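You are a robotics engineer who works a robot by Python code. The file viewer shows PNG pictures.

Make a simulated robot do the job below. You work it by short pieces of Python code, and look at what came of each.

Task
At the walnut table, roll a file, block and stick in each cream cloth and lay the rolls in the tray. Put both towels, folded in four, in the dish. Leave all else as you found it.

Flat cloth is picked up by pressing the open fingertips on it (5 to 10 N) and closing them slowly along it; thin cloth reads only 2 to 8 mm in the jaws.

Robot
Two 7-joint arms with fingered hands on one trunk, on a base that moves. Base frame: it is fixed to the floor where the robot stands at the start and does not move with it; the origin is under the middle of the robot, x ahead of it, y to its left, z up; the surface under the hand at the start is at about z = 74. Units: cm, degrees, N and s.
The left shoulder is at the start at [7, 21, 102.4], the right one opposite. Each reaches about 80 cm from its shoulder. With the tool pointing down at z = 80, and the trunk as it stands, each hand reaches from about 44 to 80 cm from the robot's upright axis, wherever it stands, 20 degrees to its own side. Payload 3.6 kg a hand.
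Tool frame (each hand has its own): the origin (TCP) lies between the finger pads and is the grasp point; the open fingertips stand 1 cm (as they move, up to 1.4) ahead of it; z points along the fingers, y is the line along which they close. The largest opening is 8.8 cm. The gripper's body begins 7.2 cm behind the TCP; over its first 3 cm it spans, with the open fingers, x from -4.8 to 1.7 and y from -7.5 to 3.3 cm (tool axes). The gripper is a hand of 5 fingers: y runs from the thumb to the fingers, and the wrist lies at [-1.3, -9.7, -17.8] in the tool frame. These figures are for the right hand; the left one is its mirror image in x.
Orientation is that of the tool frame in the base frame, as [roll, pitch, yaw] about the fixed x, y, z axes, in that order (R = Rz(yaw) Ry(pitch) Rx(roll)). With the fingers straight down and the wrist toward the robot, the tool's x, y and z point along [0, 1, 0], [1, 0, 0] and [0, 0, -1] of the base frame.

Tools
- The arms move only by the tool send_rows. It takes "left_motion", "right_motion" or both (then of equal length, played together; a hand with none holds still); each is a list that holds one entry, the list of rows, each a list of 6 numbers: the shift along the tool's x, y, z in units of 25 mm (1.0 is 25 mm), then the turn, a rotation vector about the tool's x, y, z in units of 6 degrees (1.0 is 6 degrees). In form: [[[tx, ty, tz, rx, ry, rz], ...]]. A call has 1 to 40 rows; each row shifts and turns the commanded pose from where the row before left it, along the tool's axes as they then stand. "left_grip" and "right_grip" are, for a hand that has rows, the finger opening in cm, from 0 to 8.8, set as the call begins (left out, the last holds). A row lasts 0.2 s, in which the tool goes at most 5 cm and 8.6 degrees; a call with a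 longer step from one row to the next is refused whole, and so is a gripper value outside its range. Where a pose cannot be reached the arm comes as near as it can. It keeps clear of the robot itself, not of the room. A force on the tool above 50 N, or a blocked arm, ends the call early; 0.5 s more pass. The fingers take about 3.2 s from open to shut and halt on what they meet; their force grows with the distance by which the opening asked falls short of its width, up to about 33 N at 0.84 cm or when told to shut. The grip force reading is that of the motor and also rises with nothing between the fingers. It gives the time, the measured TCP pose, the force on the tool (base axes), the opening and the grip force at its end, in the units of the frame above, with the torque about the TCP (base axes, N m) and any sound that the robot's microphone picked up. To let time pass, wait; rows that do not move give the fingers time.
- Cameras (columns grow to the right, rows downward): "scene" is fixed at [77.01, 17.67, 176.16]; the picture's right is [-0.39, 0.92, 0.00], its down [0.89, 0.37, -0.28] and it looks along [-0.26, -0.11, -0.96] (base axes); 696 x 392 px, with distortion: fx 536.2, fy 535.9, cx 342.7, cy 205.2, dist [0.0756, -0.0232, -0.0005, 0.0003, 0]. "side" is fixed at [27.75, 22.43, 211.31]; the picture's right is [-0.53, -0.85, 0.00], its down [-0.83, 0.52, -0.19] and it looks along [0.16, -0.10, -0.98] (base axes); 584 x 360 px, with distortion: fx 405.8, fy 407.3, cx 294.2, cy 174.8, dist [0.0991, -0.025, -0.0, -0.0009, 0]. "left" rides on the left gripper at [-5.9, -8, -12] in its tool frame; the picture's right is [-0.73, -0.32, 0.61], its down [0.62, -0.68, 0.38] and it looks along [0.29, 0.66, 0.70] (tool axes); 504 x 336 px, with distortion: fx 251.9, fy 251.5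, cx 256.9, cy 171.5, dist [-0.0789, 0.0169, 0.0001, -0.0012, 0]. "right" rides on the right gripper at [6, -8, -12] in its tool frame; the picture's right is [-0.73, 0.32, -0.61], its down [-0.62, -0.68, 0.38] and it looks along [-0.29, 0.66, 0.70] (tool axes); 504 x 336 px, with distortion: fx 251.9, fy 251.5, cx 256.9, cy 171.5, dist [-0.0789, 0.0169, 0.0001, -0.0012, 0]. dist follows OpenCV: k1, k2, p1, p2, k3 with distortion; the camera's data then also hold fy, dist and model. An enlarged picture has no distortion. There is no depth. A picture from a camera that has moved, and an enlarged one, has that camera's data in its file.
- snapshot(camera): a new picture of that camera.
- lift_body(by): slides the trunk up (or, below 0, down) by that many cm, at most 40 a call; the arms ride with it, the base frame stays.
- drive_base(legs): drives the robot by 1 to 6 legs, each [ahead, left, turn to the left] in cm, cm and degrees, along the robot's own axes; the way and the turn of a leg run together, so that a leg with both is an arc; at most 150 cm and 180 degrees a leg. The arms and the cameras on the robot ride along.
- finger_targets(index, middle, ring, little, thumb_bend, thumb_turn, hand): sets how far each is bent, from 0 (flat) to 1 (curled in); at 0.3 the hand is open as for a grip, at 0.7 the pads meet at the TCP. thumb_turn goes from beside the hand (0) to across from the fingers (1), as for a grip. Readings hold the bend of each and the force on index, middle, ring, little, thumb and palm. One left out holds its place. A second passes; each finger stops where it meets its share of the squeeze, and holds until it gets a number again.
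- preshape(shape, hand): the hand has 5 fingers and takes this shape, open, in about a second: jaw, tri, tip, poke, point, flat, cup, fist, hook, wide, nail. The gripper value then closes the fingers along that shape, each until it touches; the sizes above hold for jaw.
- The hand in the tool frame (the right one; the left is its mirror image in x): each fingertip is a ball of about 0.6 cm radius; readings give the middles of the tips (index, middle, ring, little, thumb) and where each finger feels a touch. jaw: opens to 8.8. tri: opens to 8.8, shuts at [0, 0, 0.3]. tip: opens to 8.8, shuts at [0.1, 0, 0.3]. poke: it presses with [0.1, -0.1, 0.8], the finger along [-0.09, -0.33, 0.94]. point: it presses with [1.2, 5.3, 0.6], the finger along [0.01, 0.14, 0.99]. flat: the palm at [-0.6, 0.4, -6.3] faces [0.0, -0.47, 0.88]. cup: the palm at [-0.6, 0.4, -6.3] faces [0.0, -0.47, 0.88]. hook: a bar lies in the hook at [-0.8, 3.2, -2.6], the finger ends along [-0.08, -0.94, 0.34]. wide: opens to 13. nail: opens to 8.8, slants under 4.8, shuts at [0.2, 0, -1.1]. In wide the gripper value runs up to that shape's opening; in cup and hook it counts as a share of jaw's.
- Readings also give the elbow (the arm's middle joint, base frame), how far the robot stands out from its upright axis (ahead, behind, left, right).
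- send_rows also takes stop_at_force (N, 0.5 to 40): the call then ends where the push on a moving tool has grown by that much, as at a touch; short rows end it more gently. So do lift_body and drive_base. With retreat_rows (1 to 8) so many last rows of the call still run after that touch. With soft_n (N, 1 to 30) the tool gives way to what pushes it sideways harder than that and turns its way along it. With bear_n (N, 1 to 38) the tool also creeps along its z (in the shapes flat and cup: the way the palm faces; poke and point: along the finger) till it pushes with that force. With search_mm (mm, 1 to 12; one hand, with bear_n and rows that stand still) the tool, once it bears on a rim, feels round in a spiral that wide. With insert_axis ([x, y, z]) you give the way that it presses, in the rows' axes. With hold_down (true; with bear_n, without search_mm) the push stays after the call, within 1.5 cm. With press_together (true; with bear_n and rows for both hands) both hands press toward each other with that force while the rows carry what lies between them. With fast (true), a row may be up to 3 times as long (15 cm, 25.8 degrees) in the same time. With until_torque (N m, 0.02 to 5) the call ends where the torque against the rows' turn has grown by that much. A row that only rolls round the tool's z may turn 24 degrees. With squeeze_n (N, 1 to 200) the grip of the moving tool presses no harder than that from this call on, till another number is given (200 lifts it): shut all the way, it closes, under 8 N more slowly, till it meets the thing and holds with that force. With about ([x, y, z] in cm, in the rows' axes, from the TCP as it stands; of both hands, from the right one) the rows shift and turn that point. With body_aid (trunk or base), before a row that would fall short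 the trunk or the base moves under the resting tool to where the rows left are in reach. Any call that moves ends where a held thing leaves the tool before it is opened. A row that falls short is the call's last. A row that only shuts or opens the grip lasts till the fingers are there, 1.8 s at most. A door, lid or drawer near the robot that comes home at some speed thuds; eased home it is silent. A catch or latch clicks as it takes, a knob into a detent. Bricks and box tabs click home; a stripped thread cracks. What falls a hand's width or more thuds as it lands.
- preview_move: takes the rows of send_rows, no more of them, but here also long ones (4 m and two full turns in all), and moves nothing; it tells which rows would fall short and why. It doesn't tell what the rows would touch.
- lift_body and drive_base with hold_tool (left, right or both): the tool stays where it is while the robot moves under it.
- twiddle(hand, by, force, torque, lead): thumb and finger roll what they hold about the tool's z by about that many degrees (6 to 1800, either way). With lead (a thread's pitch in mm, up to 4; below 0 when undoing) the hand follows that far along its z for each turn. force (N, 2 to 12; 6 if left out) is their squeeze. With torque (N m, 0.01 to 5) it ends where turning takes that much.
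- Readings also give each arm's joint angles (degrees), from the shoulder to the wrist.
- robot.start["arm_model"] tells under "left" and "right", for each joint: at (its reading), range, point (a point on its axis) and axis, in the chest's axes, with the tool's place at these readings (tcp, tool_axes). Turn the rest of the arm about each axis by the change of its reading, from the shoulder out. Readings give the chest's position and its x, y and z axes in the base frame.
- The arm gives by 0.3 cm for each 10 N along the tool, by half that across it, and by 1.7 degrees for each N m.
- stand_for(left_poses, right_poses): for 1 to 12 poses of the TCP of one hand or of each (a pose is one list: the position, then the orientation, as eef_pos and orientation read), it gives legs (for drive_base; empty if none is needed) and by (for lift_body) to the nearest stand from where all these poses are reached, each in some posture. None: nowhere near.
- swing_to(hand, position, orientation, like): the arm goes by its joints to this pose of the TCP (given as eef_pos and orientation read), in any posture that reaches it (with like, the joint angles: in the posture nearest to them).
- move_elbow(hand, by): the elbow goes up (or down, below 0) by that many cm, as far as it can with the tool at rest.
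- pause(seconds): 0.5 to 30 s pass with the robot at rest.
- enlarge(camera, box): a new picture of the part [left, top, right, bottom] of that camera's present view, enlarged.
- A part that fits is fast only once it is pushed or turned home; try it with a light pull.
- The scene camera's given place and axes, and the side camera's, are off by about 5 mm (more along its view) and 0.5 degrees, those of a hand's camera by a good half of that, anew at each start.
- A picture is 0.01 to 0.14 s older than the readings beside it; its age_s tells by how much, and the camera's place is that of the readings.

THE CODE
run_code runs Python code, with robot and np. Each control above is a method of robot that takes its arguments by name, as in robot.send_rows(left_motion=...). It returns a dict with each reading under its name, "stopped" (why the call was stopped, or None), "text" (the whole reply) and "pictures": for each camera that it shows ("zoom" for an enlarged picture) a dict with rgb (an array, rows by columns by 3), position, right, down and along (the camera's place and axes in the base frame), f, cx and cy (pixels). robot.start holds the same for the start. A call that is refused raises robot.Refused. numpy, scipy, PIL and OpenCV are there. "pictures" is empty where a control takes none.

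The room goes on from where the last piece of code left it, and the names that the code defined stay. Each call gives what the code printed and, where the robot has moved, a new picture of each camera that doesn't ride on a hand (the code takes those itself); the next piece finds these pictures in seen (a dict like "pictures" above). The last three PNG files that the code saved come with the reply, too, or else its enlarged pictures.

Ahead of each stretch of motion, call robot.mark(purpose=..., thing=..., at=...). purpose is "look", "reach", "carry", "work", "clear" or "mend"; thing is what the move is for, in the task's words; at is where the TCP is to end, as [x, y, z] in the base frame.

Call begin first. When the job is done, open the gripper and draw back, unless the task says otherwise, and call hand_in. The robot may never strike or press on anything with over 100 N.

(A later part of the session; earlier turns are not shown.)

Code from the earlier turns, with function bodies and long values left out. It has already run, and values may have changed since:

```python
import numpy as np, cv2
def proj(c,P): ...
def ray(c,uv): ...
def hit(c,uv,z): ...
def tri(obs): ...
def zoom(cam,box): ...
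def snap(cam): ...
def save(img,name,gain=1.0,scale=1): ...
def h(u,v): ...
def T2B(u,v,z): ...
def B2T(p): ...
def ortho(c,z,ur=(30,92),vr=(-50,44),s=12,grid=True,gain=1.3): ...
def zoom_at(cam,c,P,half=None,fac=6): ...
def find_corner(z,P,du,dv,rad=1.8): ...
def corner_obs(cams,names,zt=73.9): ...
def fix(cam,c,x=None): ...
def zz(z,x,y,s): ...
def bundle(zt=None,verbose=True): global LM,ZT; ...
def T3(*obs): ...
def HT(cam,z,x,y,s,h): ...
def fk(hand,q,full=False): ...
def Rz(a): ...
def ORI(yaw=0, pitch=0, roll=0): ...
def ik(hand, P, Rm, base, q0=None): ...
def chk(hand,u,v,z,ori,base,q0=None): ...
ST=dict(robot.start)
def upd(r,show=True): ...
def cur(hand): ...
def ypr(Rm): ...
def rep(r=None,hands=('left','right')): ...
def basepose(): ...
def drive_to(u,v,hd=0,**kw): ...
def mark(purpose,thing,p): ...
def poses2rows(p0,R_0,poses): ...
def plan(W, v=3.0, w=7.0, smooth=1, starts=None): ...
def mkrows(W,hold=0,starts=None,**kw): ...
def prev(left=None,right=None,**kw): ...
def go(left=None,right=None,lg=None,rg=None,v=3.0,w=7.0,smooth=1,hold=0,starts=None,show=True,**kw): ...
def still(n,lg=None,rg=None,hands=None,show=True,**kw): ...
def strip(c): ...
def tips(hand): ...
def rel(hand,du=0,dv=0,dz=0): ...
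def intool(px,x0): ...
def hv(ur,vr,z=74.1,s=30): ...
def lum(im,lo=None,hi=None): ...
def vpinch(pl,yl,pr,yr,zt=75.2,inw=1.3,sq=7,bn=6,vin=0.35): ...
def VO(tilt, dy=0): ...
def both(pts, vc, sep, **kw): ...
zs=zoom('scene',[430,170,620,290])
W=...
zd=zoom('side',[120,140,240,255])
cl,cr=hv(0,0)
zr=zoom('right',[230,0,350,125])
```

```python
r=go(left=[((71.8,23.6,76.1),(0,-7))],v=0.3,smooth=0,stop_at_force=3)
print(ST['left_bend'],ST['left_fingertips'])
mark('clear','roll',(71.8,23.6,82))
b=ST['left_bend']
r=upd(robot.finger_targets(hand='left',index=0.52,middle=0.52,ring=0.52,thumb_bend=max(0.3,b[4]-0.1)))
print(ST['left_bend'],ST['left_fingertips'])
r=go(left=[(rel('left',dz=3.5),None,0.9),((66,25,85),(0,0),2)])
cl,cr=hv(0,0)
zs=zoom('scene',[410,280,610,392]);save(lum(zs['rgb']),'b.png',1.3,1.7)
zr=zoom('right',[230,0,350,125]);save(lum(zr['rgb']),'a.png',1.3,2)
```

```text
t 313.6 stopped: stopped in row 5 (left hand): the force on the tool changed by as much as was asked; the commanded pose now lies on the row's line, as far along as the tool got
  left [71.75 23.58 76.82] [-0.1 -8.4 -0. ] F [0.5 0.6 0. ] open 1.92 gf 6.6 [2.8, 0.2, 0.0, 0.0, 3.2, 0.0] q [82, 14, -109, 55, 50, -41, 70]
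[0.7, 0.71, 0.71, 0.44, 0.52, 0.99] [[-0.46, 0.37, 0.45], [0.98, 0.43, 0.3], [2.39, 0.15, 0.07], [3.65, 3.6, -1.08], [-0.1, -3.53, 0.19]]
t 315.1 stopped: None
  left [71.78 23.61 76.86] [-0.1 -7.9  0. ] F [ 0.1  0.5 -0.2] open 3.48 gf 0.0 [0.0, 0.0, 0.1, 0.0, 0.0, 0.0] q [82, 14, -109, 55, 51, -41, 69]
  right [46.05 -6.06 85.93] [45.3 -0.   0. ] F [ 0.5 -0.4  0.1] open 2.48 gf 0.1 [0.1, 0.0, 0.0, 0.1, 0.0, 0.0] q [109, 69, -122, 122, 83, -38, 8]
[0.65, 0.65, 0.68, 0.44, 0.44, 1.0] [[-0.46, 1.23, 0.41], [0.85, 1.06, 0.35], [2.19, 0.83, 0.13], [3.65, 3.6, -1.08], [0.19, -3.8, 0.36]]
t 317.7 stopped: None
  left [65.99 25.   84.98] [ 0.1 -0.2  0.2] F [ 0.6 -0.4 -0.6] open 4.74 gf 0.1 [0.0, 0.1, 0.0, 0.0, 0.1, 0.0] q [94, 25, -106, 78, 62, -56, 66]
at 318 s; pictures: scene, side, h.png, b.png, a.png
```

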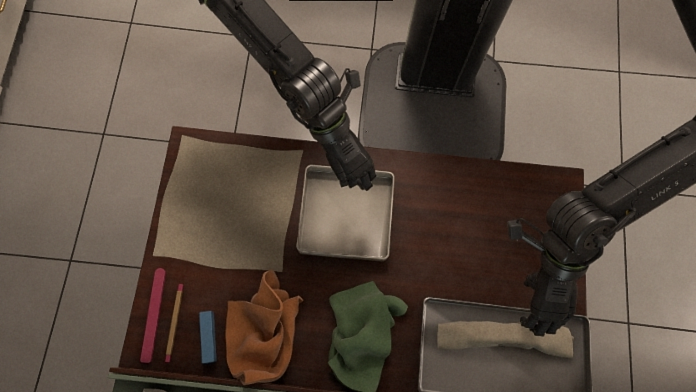

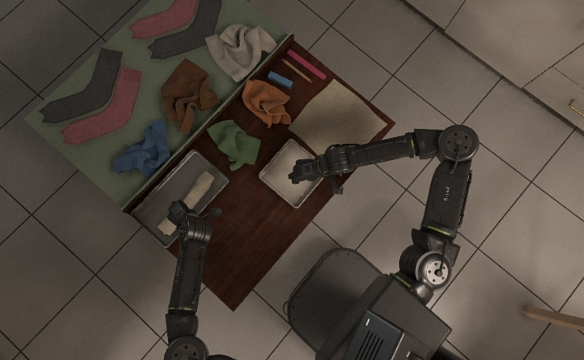

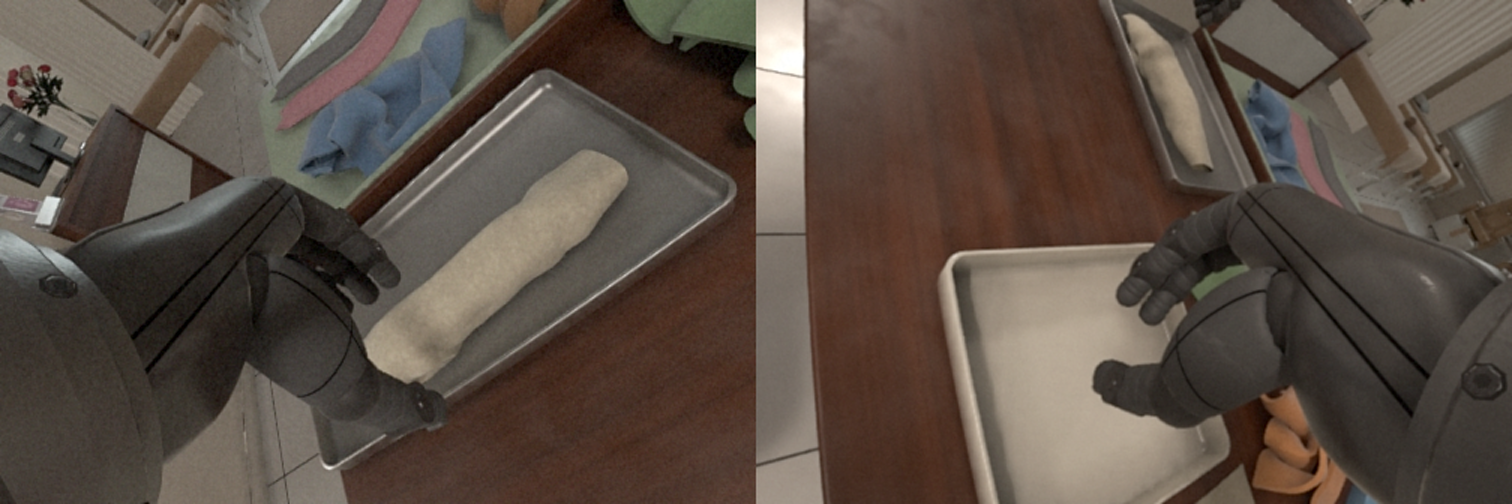

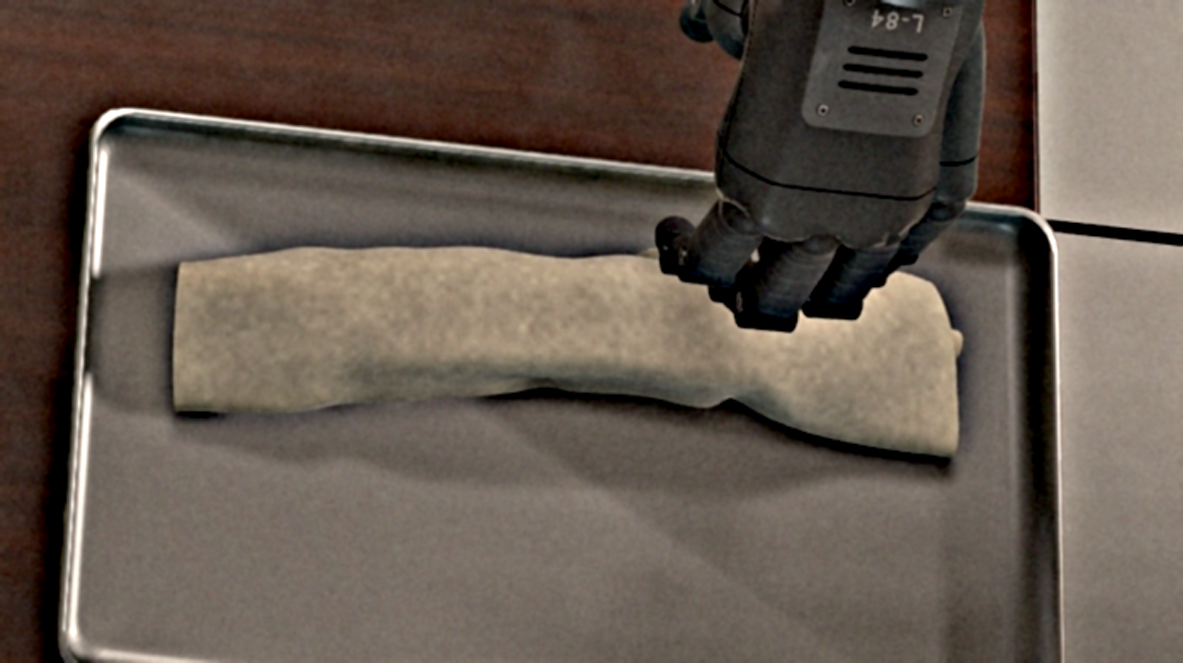

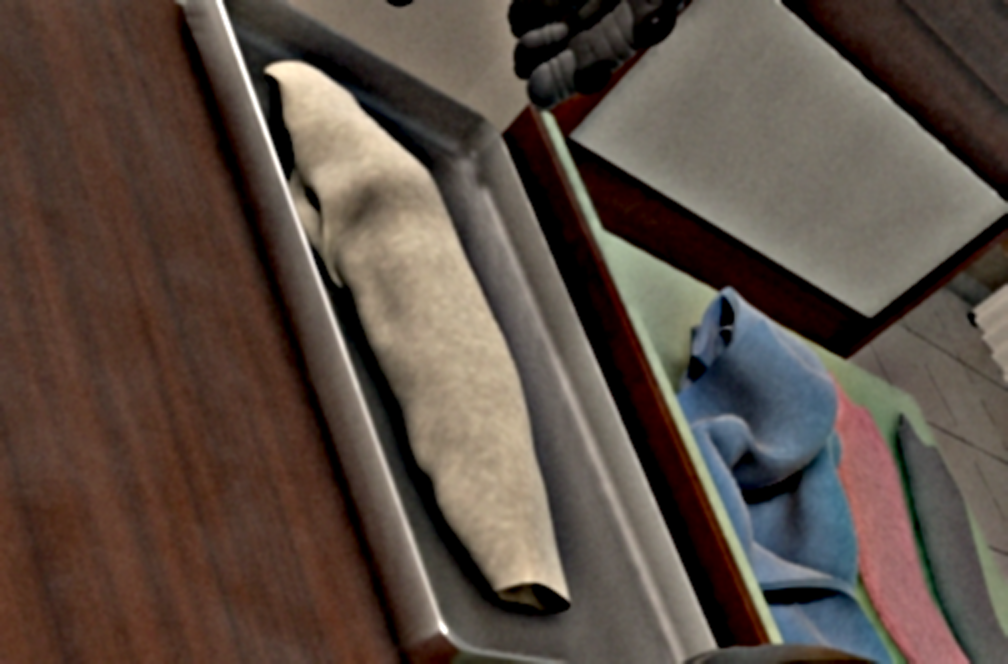

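```python
sc=fix('scene',snap('scene'));sd=fix('side',snap('side'))
save(np.hstack([ortho(sc,22,ur=(-30,45),vr=(-25,55),s=8),ortho(sd,22,ur=(-30,45),vr=(-25,55),s=8)]),'a.png')
for base in [(11,-25,0,106),(8,-25,15,104),(6,-26,25,104),(13,-22,0,104)]:
    print(base)
    q0=[85,20,-100,60,120,-55,-60]
    chk('right',77,-29.4,76,(103.5,),base,q0);chk('right',75,-36.2,73.6,(92,),base,q0);chk('right',74,-40.3,73.6,(93.6,),base,q0)
    chk('right',53,-30,75,(0,),base,[100,30,-120,120,40,-70,110])
    chk('right',39.2,-39.6,75,(90,),base,[95,50,-118,112,110,-35,-55]);chk('left',39.2,-20,75,(-90,),base,[95,50,-118,112,110,-35,-55])
    chk('right',49,-38,76,(90,0,38),base,[77,50,-110,120,25,-30,0]);chk('left',49,-22,76,(-90,0,-38),base,[77,50,-110,120,25,-30,0])
    chk('right',58,-38,76,(90,0,-30),base,[80,25,-105,50,140,-70,-70]);chk('left',58,-22,76,(-90,0,30),base,[80,25,-105,50,140,-70,-70])
```

```text
(11, -25, 0, 106)
right (77, -29.4, 76) (103.5,) err 1.8 7.0 [  80.   -2. -106.   11.  141.  -73.  -99.] elbow [ 48. -42. 100.]
right (75, -36.2, 73.6) (92,) err 0.2 0.9 [  78.    5. -109.   12.  146.  -74.  -96.] elbow [ 48. -46.  99.]
right (74, -40.3, 73.6) (93.6,) err 0.0 0.2 [  80.   12. -116.   20.  152.  -74. -100.] elbow [ 48. -50.  99.]
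right (53, -30, 75) (0,) err 0.0 0.0 [ 101.   20. -130.  126.   39.  -71.  124.] elbow [ 47. -55. 110.]
right (39.2, -39.6, 75) (90,) err 0.0 0.0 [  91.   70. -124.  139.   82.  -34.  -28.] elbow [ 30. -74. 105.]
left (39.2, -20, 75) (-90,) err 0.0 0.0 [  76.   51. -107.  138.   62.  -41.    2.] elbow [ 38.  18. 100.]
right (49, -38, 76) (90, 0, 38) err 0.0 0.0 [  73.   69. -111.  139.   16.  -31.    2.] elbow [ 30. -74. 101.]
left (49, -22, 76) (-90, 0, -38) err 0.0 0.0 [  68.   47. -105.  137.   12.  -50.   12.] elbow [39. 16. 97.]
right (58, -38, 76) (90, 0, -30) err 0.0 0.0 [  86.   33. -115.   69.  147.  -71.  -64.] elbow [ 45. -61. 103.]
left (58, -22, 76) (-90, 0, 30) err 0.0 0.0 [  82.   22. -108.   67.  142.  -67.  -54.] elbow [ 47.   5. 101.]
(8, -25, 15, 104)
right (77, -29.4, 76) (103.5,) err 0.6 2.5 [  83.   16. -117.   13.  154.  -79. -100.] elbow [ 50. -41.  99.]
right (75, -36.2, 73.6) (92,) err 0.0 0.0 [ 78.  37. -93.  41. 129. -68. -85.] elbow [ 49. -52.  98.]
right (74, -40.3, 73.6) (93.6,) err 0.0 0.0 [ 77.  42. -93.  44. 130. -71. -88.] elbow [ 48. -55.  99.]
right (53, -30, 75) (0,) err 0.0 0.0 [ 109.   38. -138.  134.   39.  -72.  126.] elbow [ 48. -54. 110.]
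right (39.2, -39.6, 75) (90,) err 0.4 1.6 [  93.   95. -123.  142.   91.  -40.  -39.] elbow [ 28. -73. 102.]
left (39.2, -20, 75) (-90,) err 0.0 0.0 [  93.   27. -116.  122.   89.  -32.  -15.] elbow [ 34.  16. 104.]
right (49, -38, 76) (90, 0, 38) err 0.8 2.4 [  81.   91. -117.  142.   22.  -23.   -3.] elbow [ 30. -73. 102.]
left (49, -22, 76) (-90, 0, -38) err 0.0 0.0 [  79.   27. -106.  122.   29.  -40.    3.] elbow [33. 15. 98.]
right (58, -38, 76) (90, 0, -30) err 0.0 0.0 [  88.   56. -113.   79.  144.  -71.  -62.] elbow [ 45. -62. 102.]
left (58, -22, 76) (-90, 0, 30) err 0.7 3.8 [  86.  -11. -124.   32.  162.  -79.  -68.] elbow [ 40.  -3. 100.]
(6, -26, 25, 104)
right (77, -29.4, 76) (103.5,) err 0.2 0.8 [  84.   29. -117.   18.  155.  -79. -100.] elbow [ 52. -42. 100.]
right (75, -36.2, 73.6) (92,) err 0.0 0.0 [ 77.  51. -93.  48. 131. -66. -84.] elbow [ 49. -53.  99.]
right (74, -40.3, 73.6) (93.6,) err 0.0 0.0 [ 76.  56. -93.  49. 133. -69. -88.] elbow [ 48. -56.  99.]
right (53, -30, 75) (0,) err 0.0 0.1 [ 109.   54. -139.  137.   36.  -76.  123.] elbow [ 49. -55. 108.]
right (39.2, -39.6, 75) (90,) err 0.6 2.5 [  88.  109. -119.  142.   95.  -41.  -46.] elbow [ 27. -73. 103.]
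left (39.2, -20, 75) (-90,) err 0.0 0.0 [  94.   15. -115.  109.  108.  -33.  -36.] elbow [ 29.  14. 105.]
right (49, -38, 76) (90, 0, 38) err 1.1 3.4 [  74.  104. -114.  142.   18.  -17.    0.] elbow [ 29. -72. 104.]
left (49, -22, 76) (-90, 0, -38) err 0.0 0.0 [  84.   15. -109.  110.   40.  -29.   -4.] elbow [ 28.  13. 100.]
right (58, -38, 76) (90, 0, -30) err 0.0 0.0 [  88.   69. -112.   82.  142.  -71.  -62.] elbow [ 45. -62. 102.]
left (58, -22, 76) (-90, 0, 30) err 2.7 11.9 [  82.  -21. -114.   22.  150.  -79.  -69.] elbow [34. -5. 99.]
(13, -22, 0, 104)
right (77, -29.4, 76) (103.5,) err 0.7 2.8 [  83.    1. -119.   13.  154.  -79. -101.] elbow [ 50. -41.  99.]
right (75, -36.2, 73.6) (92,) err 0.0 0.0 [ 79.  22. -94.  39. 127. -70. -85.] elbow [ 49. -52.  98.]
right (74, -40.3, 73.6) (93.6,) err 0.0 0.0 [ 80.  27. -98.  42. 132. -71. -90.] elbow [ 48. -54.  99.]
right (53, -30, 75) (0,) err 0.0 0.0 [ 107.   25. -133.  134.   38.  -71.  126.] elbow [ 48. -54. 111.]
right (39.2, -39.6, 75) (90,) err 0.3 1.1 [  96.   81. -126.  142.   91.  -40.  -40.] elbow [ 27. -73. 103.]
left (39.2, -20, 75) (-90,) err 0.0 0.1 [  74.   45. -102.  141.   57.  -48.   12.] elbow [42. 19. 97.]
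right (49, -38, 76) (90, 0, 38) err 0.7 2.0 [  86.   78. -122.  142.   26.  -23.   -8.] elbow [ 28. -73. 102.]
left (49, -22, 76) (-90, 0, -38) err 0.0 0.0 [  69.   40. -104.  140.   13.  -59.   15.] elbow [43. 16. 94.]
right (58, -38, 76) (90, 0, -30) err 0.0 0.0 [  90.   40. -116.   78.  146.  -71.  -63.] elbow [ 45. -61. 103.]
left (58, -22, 76) (-90, 0, 30) err 0.0 0.0 [  85.   22. -108.   74.  142.  -62.  -49.] elbow [ 49.   8. 101.]
at 318 s; pictures: a.png
```

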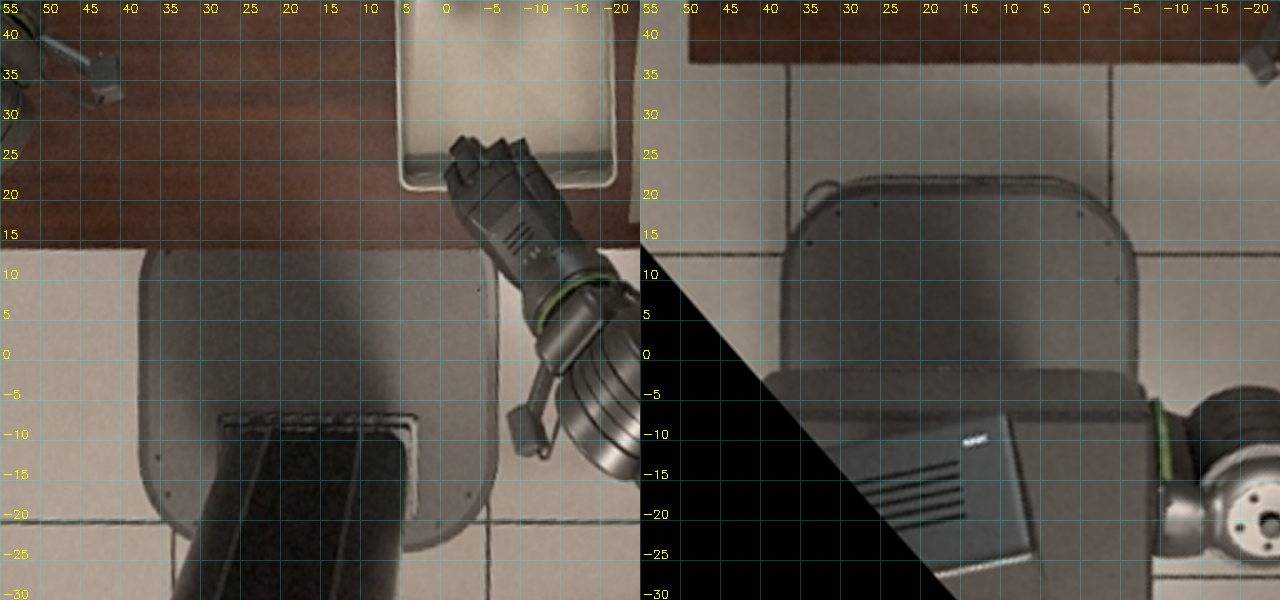

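```python
base=(10.5,-26,0,105);q0=[85,20,-100,60,120,-55,-60]
chk('right',77,-29.4,76,(103.5,0,14),base,q0);chk('right',75,-36.2,73.6,(92,0,8),base,q0);chk('right',74,-40.3,73.6,(93.6,0,8),base,q0)
mark('reach','stick',(75,-36.2,79))
r=go(left=[((50,38,89),(-35,0)),((44,42,90),(-45,0))],right=[((50,1,89),(80,0)),((52,3,90),(90,0,5))],v=4,w=8,show=False)
r=drive_to(10.5,-26,0)
r=upd(robot.lift_body(by=-3),False)
r=upd(robot.preshape(shape='nail',hand='right'),False)
rep();print(basepose())
cl,cr=hv(0,0)
zs=zoom('scene',[115,235,315,385]);save(ortho(fix('scene',zs),74.6,ur=(60,88),vr=(-47,-14),s=28),'a.png')
```

```text
right (77, -29.4, 76) (103.5, 0, 14) err 0.2 0.8 [  79.   -1.  -91.   12.  128.  -70. -106.] elbow [ 47. -43.  99.]
right (75, -36.2, 73.6) (92, 0, 8) err 0.0 0.0 [ 77.  17. -93.  38. 125. -61. -88.] elbow [ 47. -53.  98.]
right (74, -40.3, 73.6) (93.6, 0, 8) err 0.0 0.0 [ 77.  24. -93.  43. 126. -63. -90.] elbow [ 46. -57.  98.]
t 323.7 stopped: None
  left [53.66  0.92 90.11] [-44.6   0.1   0.2] F [ 0.2 -0.1 -1.1] open 4.74 gf 0.0 [0.0, 0.1, 0.1, 0.1, 0.0, 0.0] q [103, 83, -105, 123, 94, -51, -6]
  right [ 61.79 -38.11  90.07] [90.   0.2  5. ] F [ 0.6 -0.3 -0.6] open 2.48 gf 0.0 [0.0, 0.0, 0.0, 0.0, 0.0, 0.0] q [100, 46, -105, 96, 122, -53, -54]
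base [  9.64 -26.23   0.   108.55]
t 325.7 stopped: None
  left [53.7   0.77 87.13] [-44.7   0.2   0.2] F [-0.1  0.2  0.2] open 4.74 gf 0.1 [0.1, 0.1, 0.0, 0.0, 0.1, 0.1] q [103, 83, -105, 123, 94, -51, -6]
  right [ 61.85 -38.28  87.05] [90.   0.2  5. ] F [0.3 0.1 0.1] open 7.7 gf 0.0 [0.1, 0.0, 0.1, 0.0, 0.0, 0.1] q [100, 46, -105, 96, 122, -53, -54]
(np.float64(9.641825390589839), np.float64(-26.24938290964908), 0.0, 105.59)
at 326 s; pictures: scene, side, h.png, a.png
```

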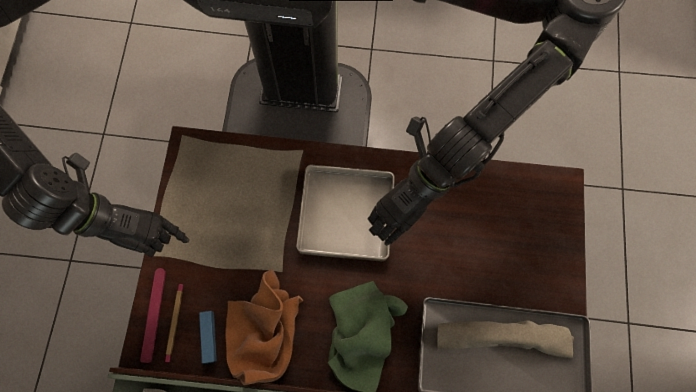

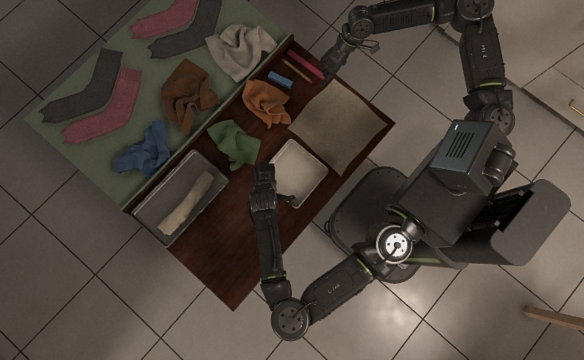

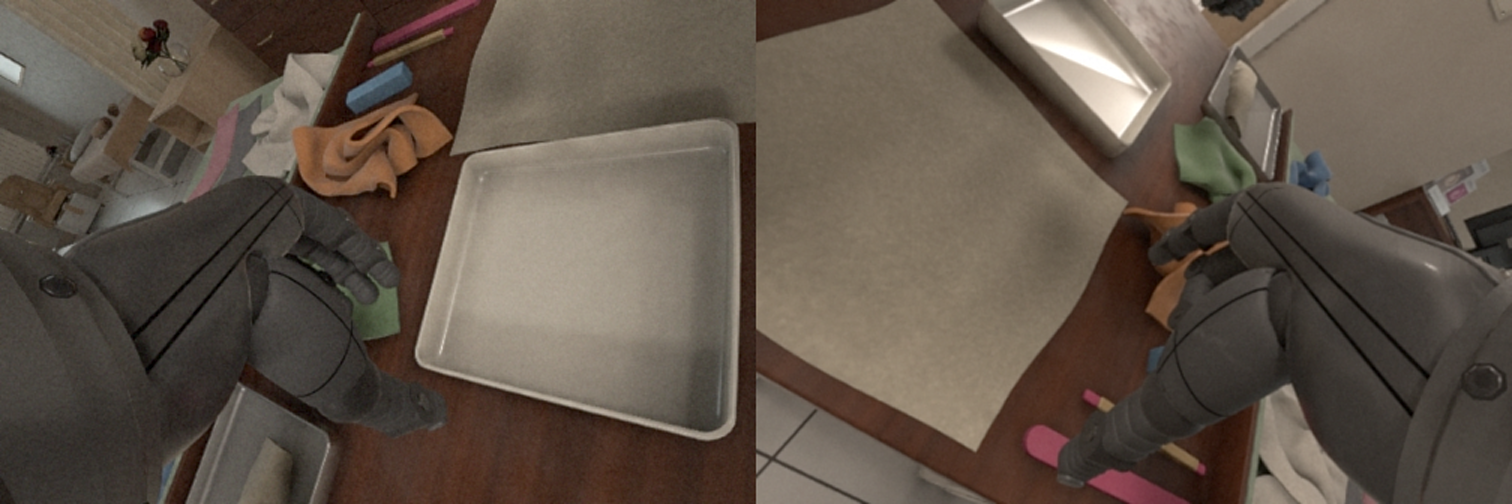

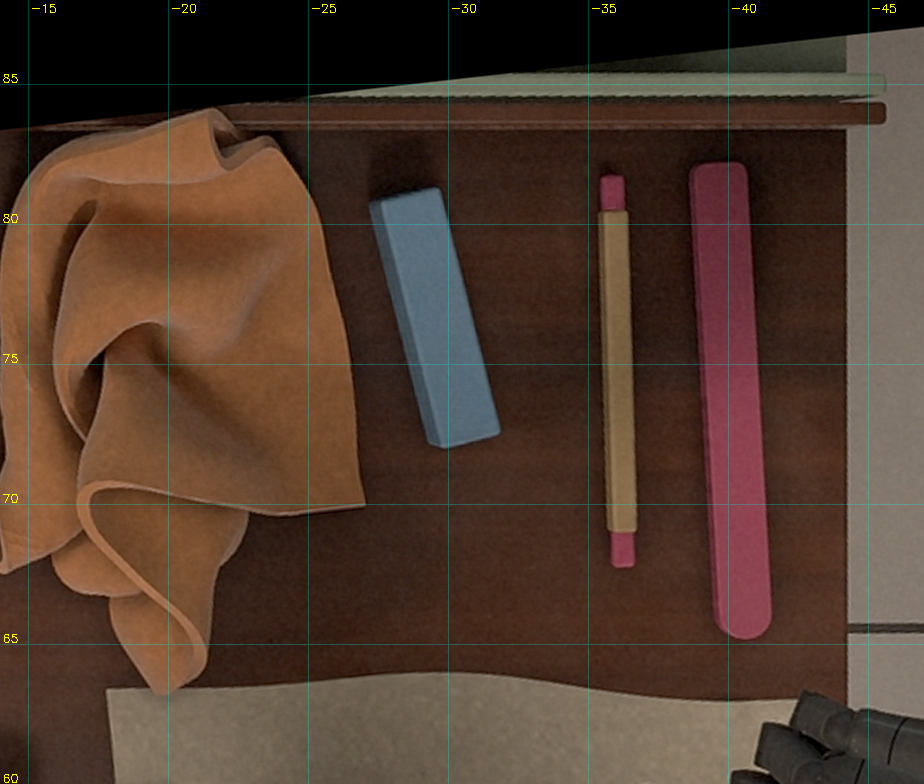

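```python
W=[((72,-36.3,81),(91.8,0,8)),((74.8,-36.05,78),(91.8,0,8),2),((74.8,-36.05,76),(91.8,0,8),1)]
r=go(right=W,rg=2.2,v=2.2)
cr=snap('right');save(cr,'r.png',1.3,2)
save(ortho(fix('right',cr),74.6,ur=(62,86),vr=(-46,-24),s=30),'a.png');print(tips('right').round(2))
```

```text
t 329.0 stopped: None
  right [ 74.85 -35.98  75.96] [91.8 -0.2  7.9] F [-0.1 -0.7 -0.3] open 2.29 gf 0.2 [0.1, 0.1, 0.0, 0.0, 0.1, 0.0] q [80, 19, -96, 41, 128, -61, -86]
[[ 74.39 -34.29  76.97]
 [ 75.01 -36.21  79.96]
 [ 76.31 -36.55  80.85]
 [ 77.07 -36.61  81.5 ]
 [ 74.56 -37.74  77.15]]
at 329 s; pictures: scene, side, r.png, a.png
```

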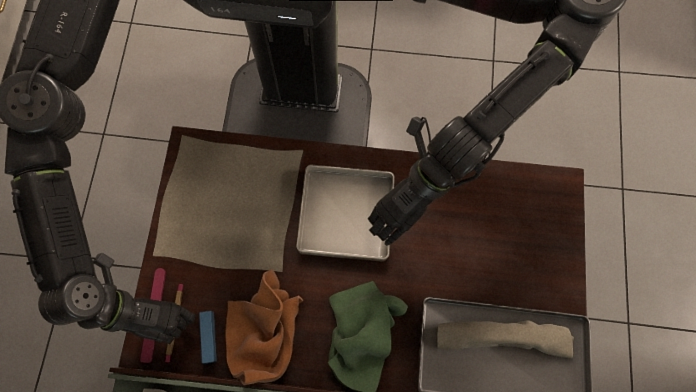

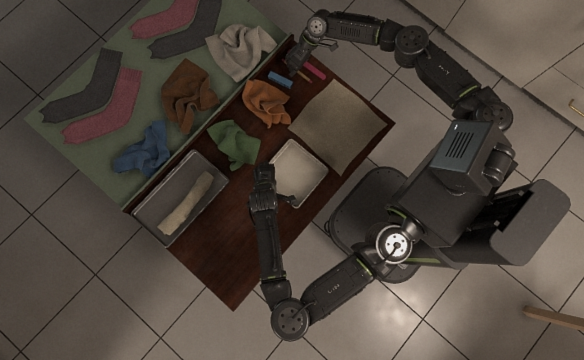

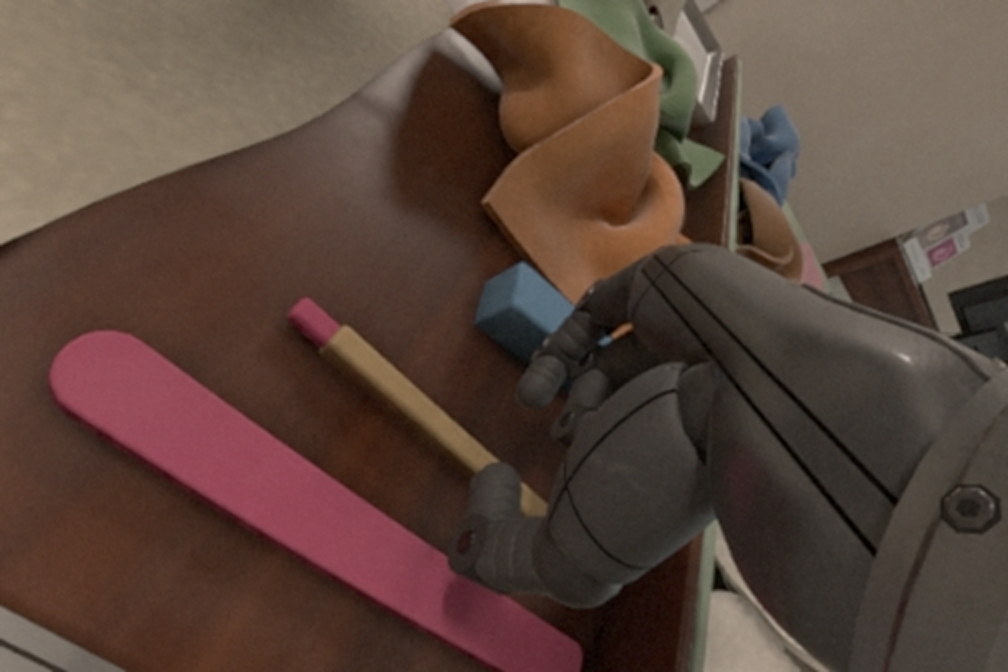

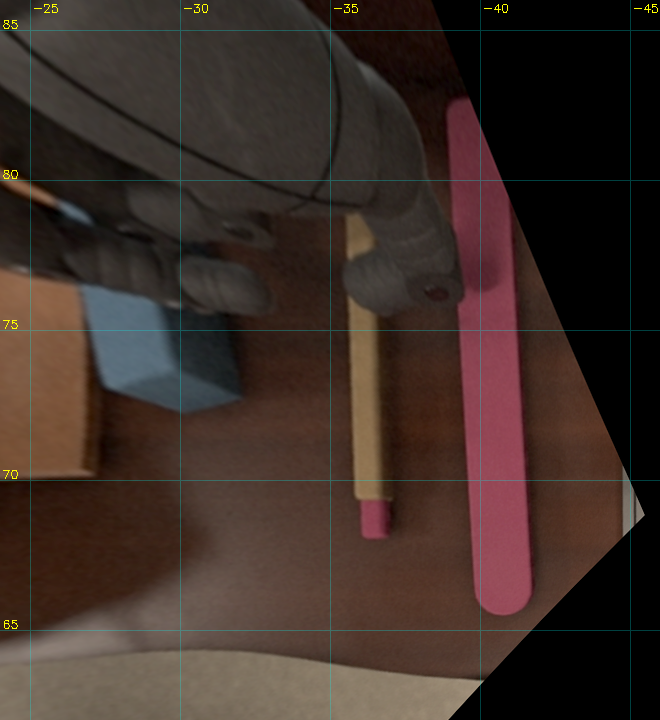

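```python
def pick_nail(hand,p,ori,sq=5):
    go(**{hand:[((p[0],p[1],74.3),ori)]},v=0.9,show=False)
    go(**{hand:[((p[0],p[1],73.25),ori)]},v=0.3,smooth=0,stop_at_force=3)
    r=still(4,**{hand[0]+'g':0},squeeze_n=sq,bear_n=3);print(r.get(hand+'_touch'));return r
pick_nail('right',(75.3,-36.25),(91.8,0,8))
mark('carry','stick',(54.55,-30.1,73.7))
W=[(rel('right',dz=3.2),None,0.8),((66,-35,79),(50,0,8)),((54.55,-30.2,77),(-1,0,8)),((54.55,-30.2,74.6),(-1,0,8),1.0)]
p=prev(right=W,w=7)
r=go(right=W,w=7)
cr=snap('right');save(cr,'r.png',1.3,2)
save(ortho(fix('right',cr),cur('right')[0][2]+1.0,ur=(44,68),vr=(-42,-18),s=28),'a.png')
```

```text
t 331.8 stopped: stopped in row 4 (right hand): the force on the tool changed by as much as was asked; the commanded pose now lies on the row's line, as far along as the tool got
  right [ 75.26 -36.25  73.99] [91.8  0.2  7.9] F [ 0.3 -0.8  1.3] open 2.26 gf 0.0 [0.1, 0.0, 0.0, 0.0, 0.9, 0.1] q [78, 15, -94, 34, 127, -62, -89]
t 334.3 stopped: None
  right [ 75.33 -36.24  73.8 ] [91.8  0.1  8. ] F [ 0.2 -0.5  3.2] open 0.44 gf 5.3 [4.0, 0.0, 0.0, 0.0, 4.8, 0.0] q [78, 15, -94, 33, 127, -62, -90]
[[0.17, 0.2, -0.87], None, None, None, [0.15, -0.74, -1.15]]
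22 rows; every row is in reach
right fingertips at the last pose, as now bent (base frame): [[61.3, -13.0, 75.4], [60.6, -13.6, 79.3], [60.8, -14.9, 80.1], [61.0, -15.9, 80.6], [59.6, -13.5, 75.6]]
t 339.3 stopped: None
  right [ 54.42 -30.17  74.52] [-0.8 -0.1  7.6] F [-0.1 -0.3  0.6] open 0.41 gf 5.4 [4.4, 0.1, 0.0, 0.0, 4.5, 0.0] q [99, 16, -126, 118, 46, -76, 116]
at 339 s; pictures: scene, side, r.png, a.png
```

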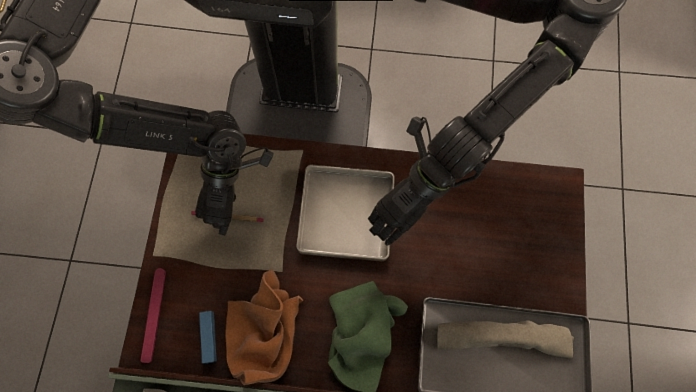

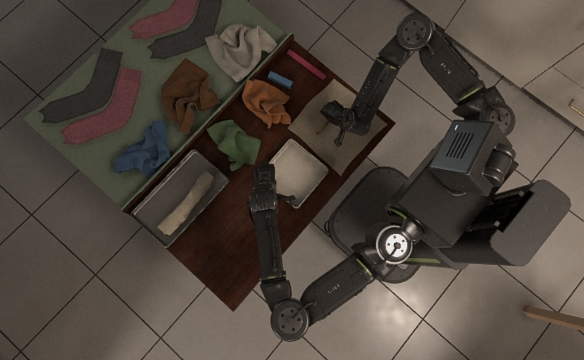

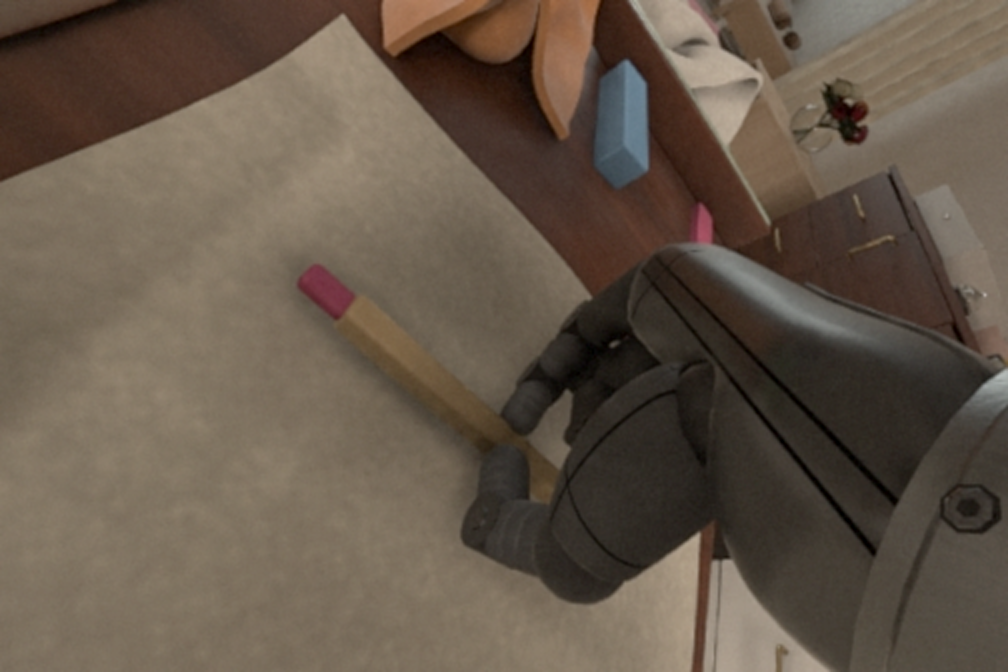

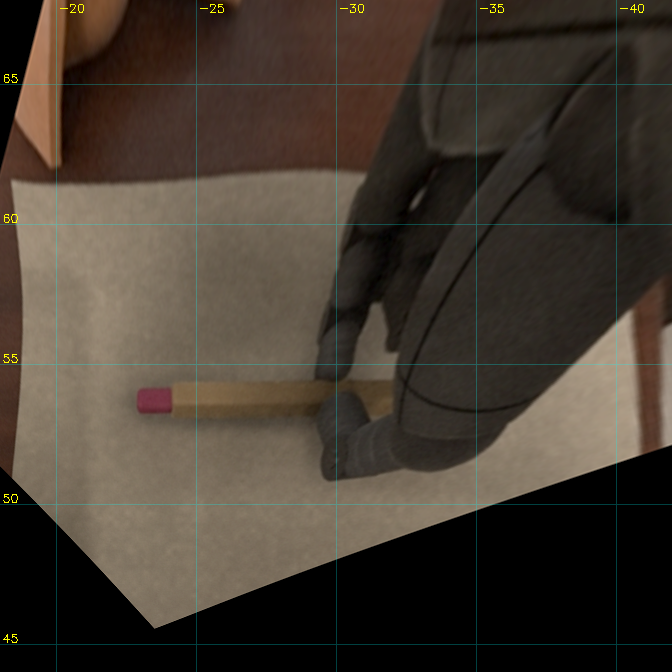

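```python
r=go(right=[((54.65,-30.2,73.85),(-2,0,8))],v=0.35,smooth=0,stop_at_force=3)
mark('clear','stick',(54.6,-30.2,78))
r=still(3,rg=2.2,show=False)
r=go(right=[(rel('right',dz=4.2),None,1.2)],show=False)
r=upd(robot.preshape(shape='tri',hand='right'),False)
mark('reach','block',(76.9,-29.5,76.1))
W=[((66,-31,82),(55,0,12)),((76.9,-29.5,79.3),(103.5,0,16))]
p=prev(right=W+[((76.9,-29.5,76.1),(103.5,0,16))],w=8)
r=go(right=W,w=8,rg=3.8)
cr=snap('right');save(cr,'r.png',1.3,2)
save(ortho(fix('right',cr),76.1,ur=(66,86),vr=(-40,-20),s=30),'a.png');print(tips('right').round(2))
save(ortho(fix('scene',zoom('scene',[140,130,320,290])),74.5,ur=(36,66),vr=(-46,-14),s=24),'b.png')
```

```text
t 340.4 stopped: None
  right [ 54.69 -30.26  73.9 ] [-2.3  0.   8.1] F [ 0.1 -0.1  1.7] open 0.41 gf 4.8 [4.6, 0.0, 0.0, 0.1, 5.1, 0.0] q [101, 13, -129, 117, 48, -74, 118]
17 rows; right hand would fall short: row 17 (row 17: the arm is stretched; short by 0.7 cm and 0.0 degrees; the last pose is in reach with the trunk moved by -5.0 cm; with body_aid the robot looks for a place from which the rows are in reach)
right fingertips at the last pose, as now bent (base frame): [[79.2, -2.6, 75.7], [80.4, -2.0, 76.0], [83.1, -6.7, 81.1], [83.8, -6.3, 82.0], [84.5, -10.8, 76.0]]
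t 349.4 stopped: None
  right [ 76.95 -29.55  79.28] [103.5  -0.2  15.9] F [ 1.  -1.1  0.3] open 3.74 gf 0.0 [0.1, 0.1, 0.0, 0.0, 0.0, 0.0] q [81, 6, -89, 26, 125, -67, -99]
[[ 75.82 -27.28  78.82]
 [ 77.09 -26.9   79.19]
 [ 77.74 -29.97  84.39]
 [ 78.6  -29.82  85.22]
 [ 77.6  -31.88  78.98]]
at 349 s; pictures: scene, side, r.png, a.png, b.png
```

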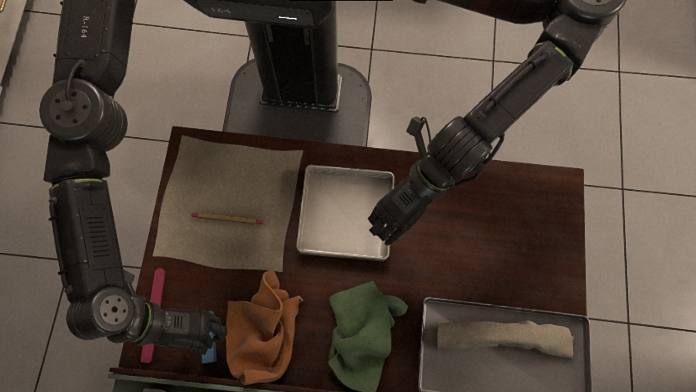

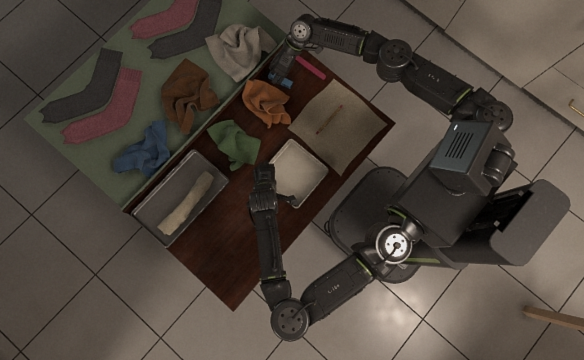

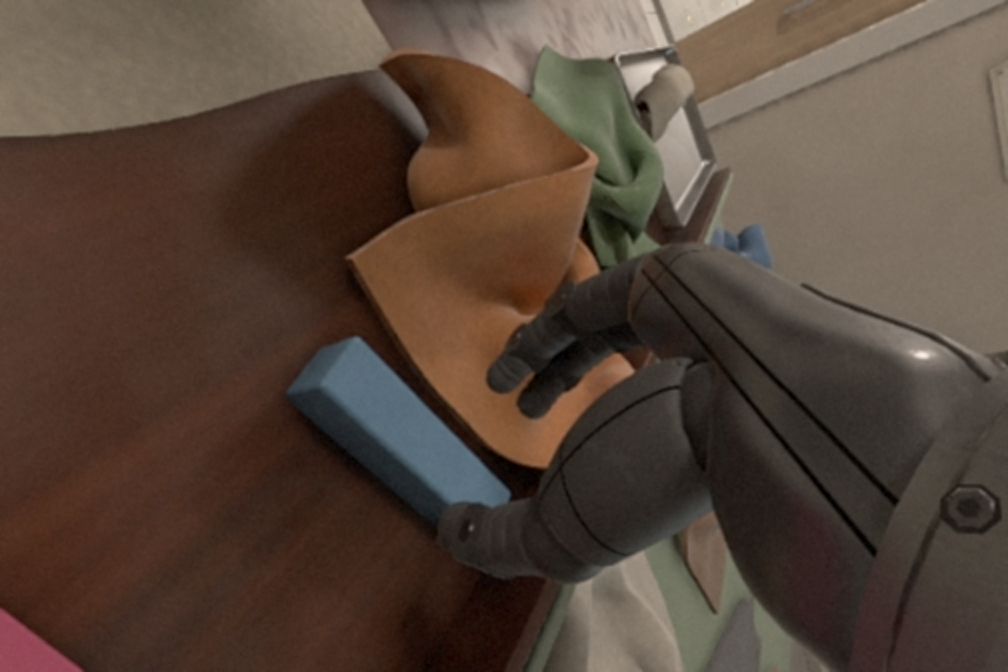

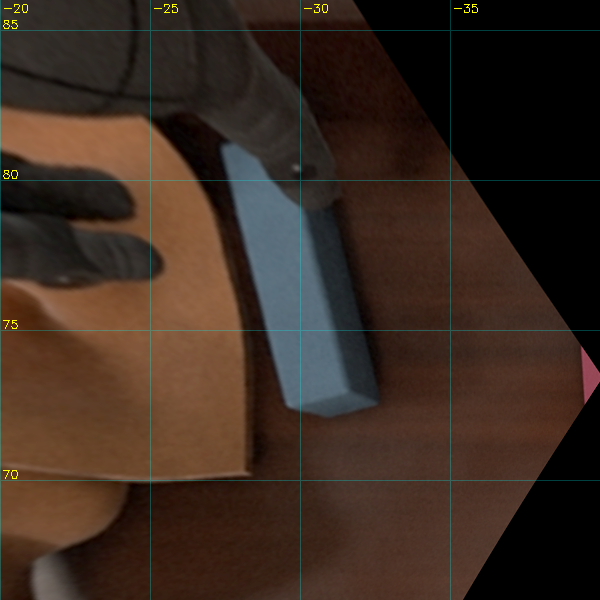

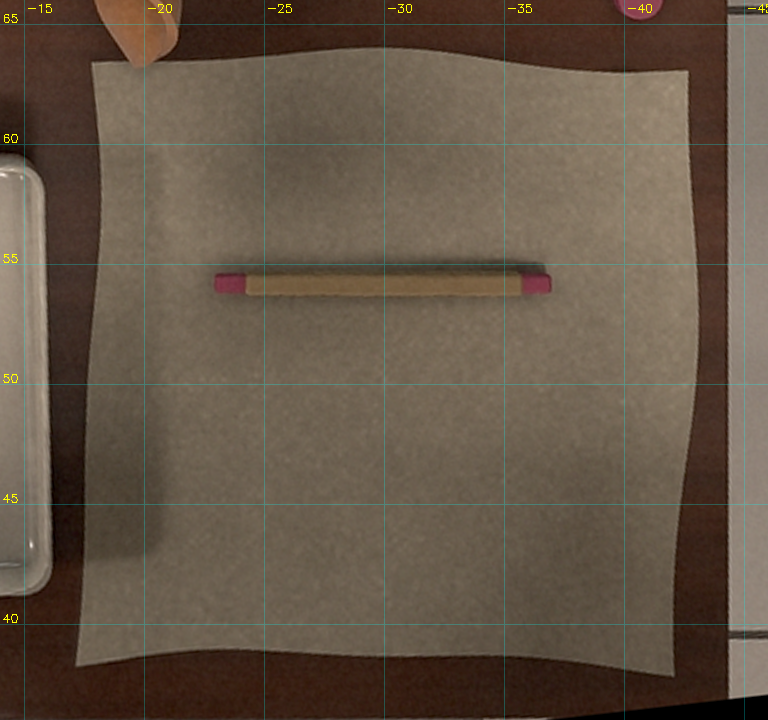

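```python
r=upd(robot.lift_body(by=-3.2))
print(tips('right').round(2))
r=still(5,rg=0,squeeze_n=6);print(r.get('right_touch'))
mark('carry','block',(52.4,-30,76.2))
W=[(rel('right',dz=3.2,dv=-0.4),None,0.9),((65,-32,81),(55,0,16)),((52.5,-30.0,78.6),(0,0,16))]
p=prev(right=W,w=7.5)
if p['text'].startswith('every'): r=go(right=W,w=7.5)
cr=snap('right');save(cr,'r.png',1.3,2)
```

```text
t 350.4 stopped: None
  left [53.67  0.77 83.94] [-44.7   0.2   0.2] F [-0.1  0.   0. ] open 4.74 gf 0.0 [0.0, 0.1, 0.0, 0.1, 0.0, 0.1] q [104, 83, -106, 123, 94, -50, -6]
  right [ 76.97 -29.61  76.18] [103.5  -0.2  15.9] F [ 1.  -0.6  0.5] open 3.74 gf 0.0 [0.0, 0.1, 0.0, 0.1, 0.1, 0.0] q [82, 6, -92, 25, 128, -67, -100]
[[ 75.85 -27.34  75.72]
 [ 77.11 -26.96  76.09]
 [ 77.77 -30.03  81.29]
 [ 78.62 -29.88  82.12]
 [ 77.62 -31.94  75.88]]
t 352.3 stopped: None
  right [ 76.96 -29.62  76.13] [103.5  -0.2  15.9] F [ 0.4 -0.   0. ] open 1.7 gf 6.3 [3.4, 2.6, 0.0, 0.0, 6.1, 0.0] q [82, 6, -92, 25, 128, -67, -100]
[[0.72, 1.02, 0.44], [-0.65, 1.01, 0.22], None, None, [-0.02, -1.22, 0.36]]
20 rows; every row is in reach
right fingertips at the last pose, as now bent (base frame): [[60.0, -12.9, 78.0], [60.4, -14.2, 78.4], [58.4, -14.6, 84.1], [58.6, -15.4, 84.9], [57.3, -14.4, 78.2]]
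t 357.6 stopped: None
  right [ 52.44 -29.94  78.49] [ 0.3 -0.1 15.9] F [-0.   0.2  0.3] open 1.66 gf 5.9 [3.3, 2.9, 0.0, 0.0, 6.1, 0.0] q [113, 10, -124, 123, 63, -80, 112]
at 358 s; pictures: scene, side, r.png
```

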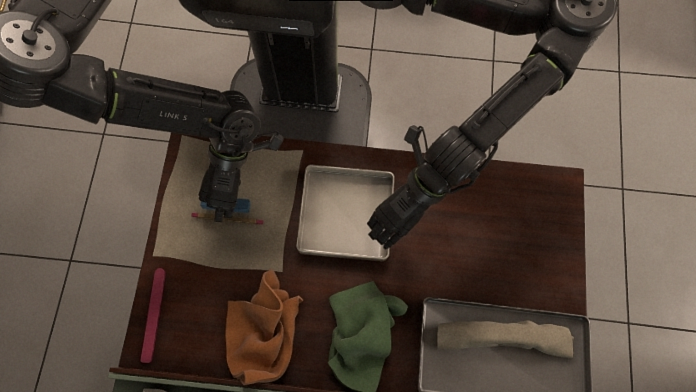

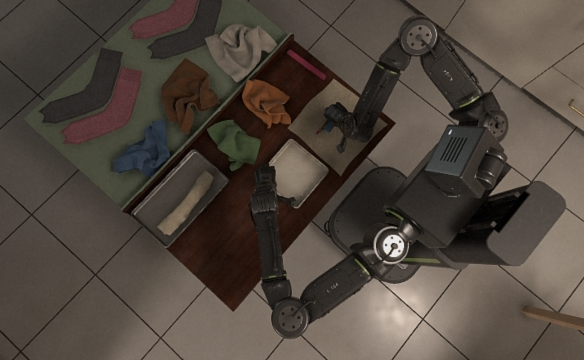

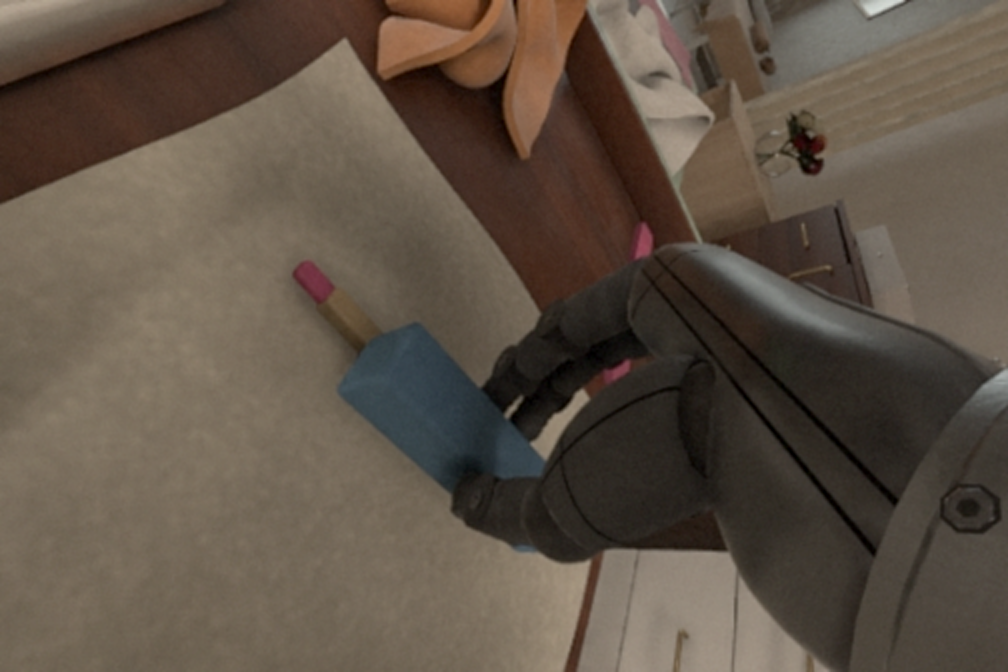

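```python
rep()
print(cur('right'), basepose())
sc=snap('scene'); sd=snap('side')
save(ortho(fix('scene',sc),74.2,ur=(34,86),vr=(-48,-10),s=16),'o1.png')
save(ortho(fix('side',sd),74.2,ur=(34,86),vr=(-48,-10),s=16),'o2.png')
cl,cr=hv(0,0)
import inspect
```

```text
t 357.6 stopped: None
  left [53.68  0.83 83.92] [-44.7   0.2   0.2] F [-0.1 -0.9  0.3] open 4.74 gf 0.0 [0.0, 0.1, 0.0, 0.0, 0.0, 0.0] q [104, 83, -106, 123, 94, -50, -6]
  right [ 52.44 -29.94  78.49] [ 0.3 -0.1 15.9] F [-0.   0.2  0.3] open 1.66 gf 5.9 [3.3, 2.9, 0.0, 0.0, 6.1, 0.0] q [113, 10, -124, 123, 63, -80, 112]
(array([ 52.43717211, -29.9357225 ,  78.49      ]), array([[-0.27797382,  0.95717984,  0.08085364],
       [ 0.92069371,  0.2894891 , -0.26176165],
       [-0.27395922,  0.00167855, -0.96173984]])) (np.float64(9.641825390589839), np.float64(-26.24938290964908), 0.0, 102.51)
at 358 s; pictures: o1.png, o2.png, h.png
```

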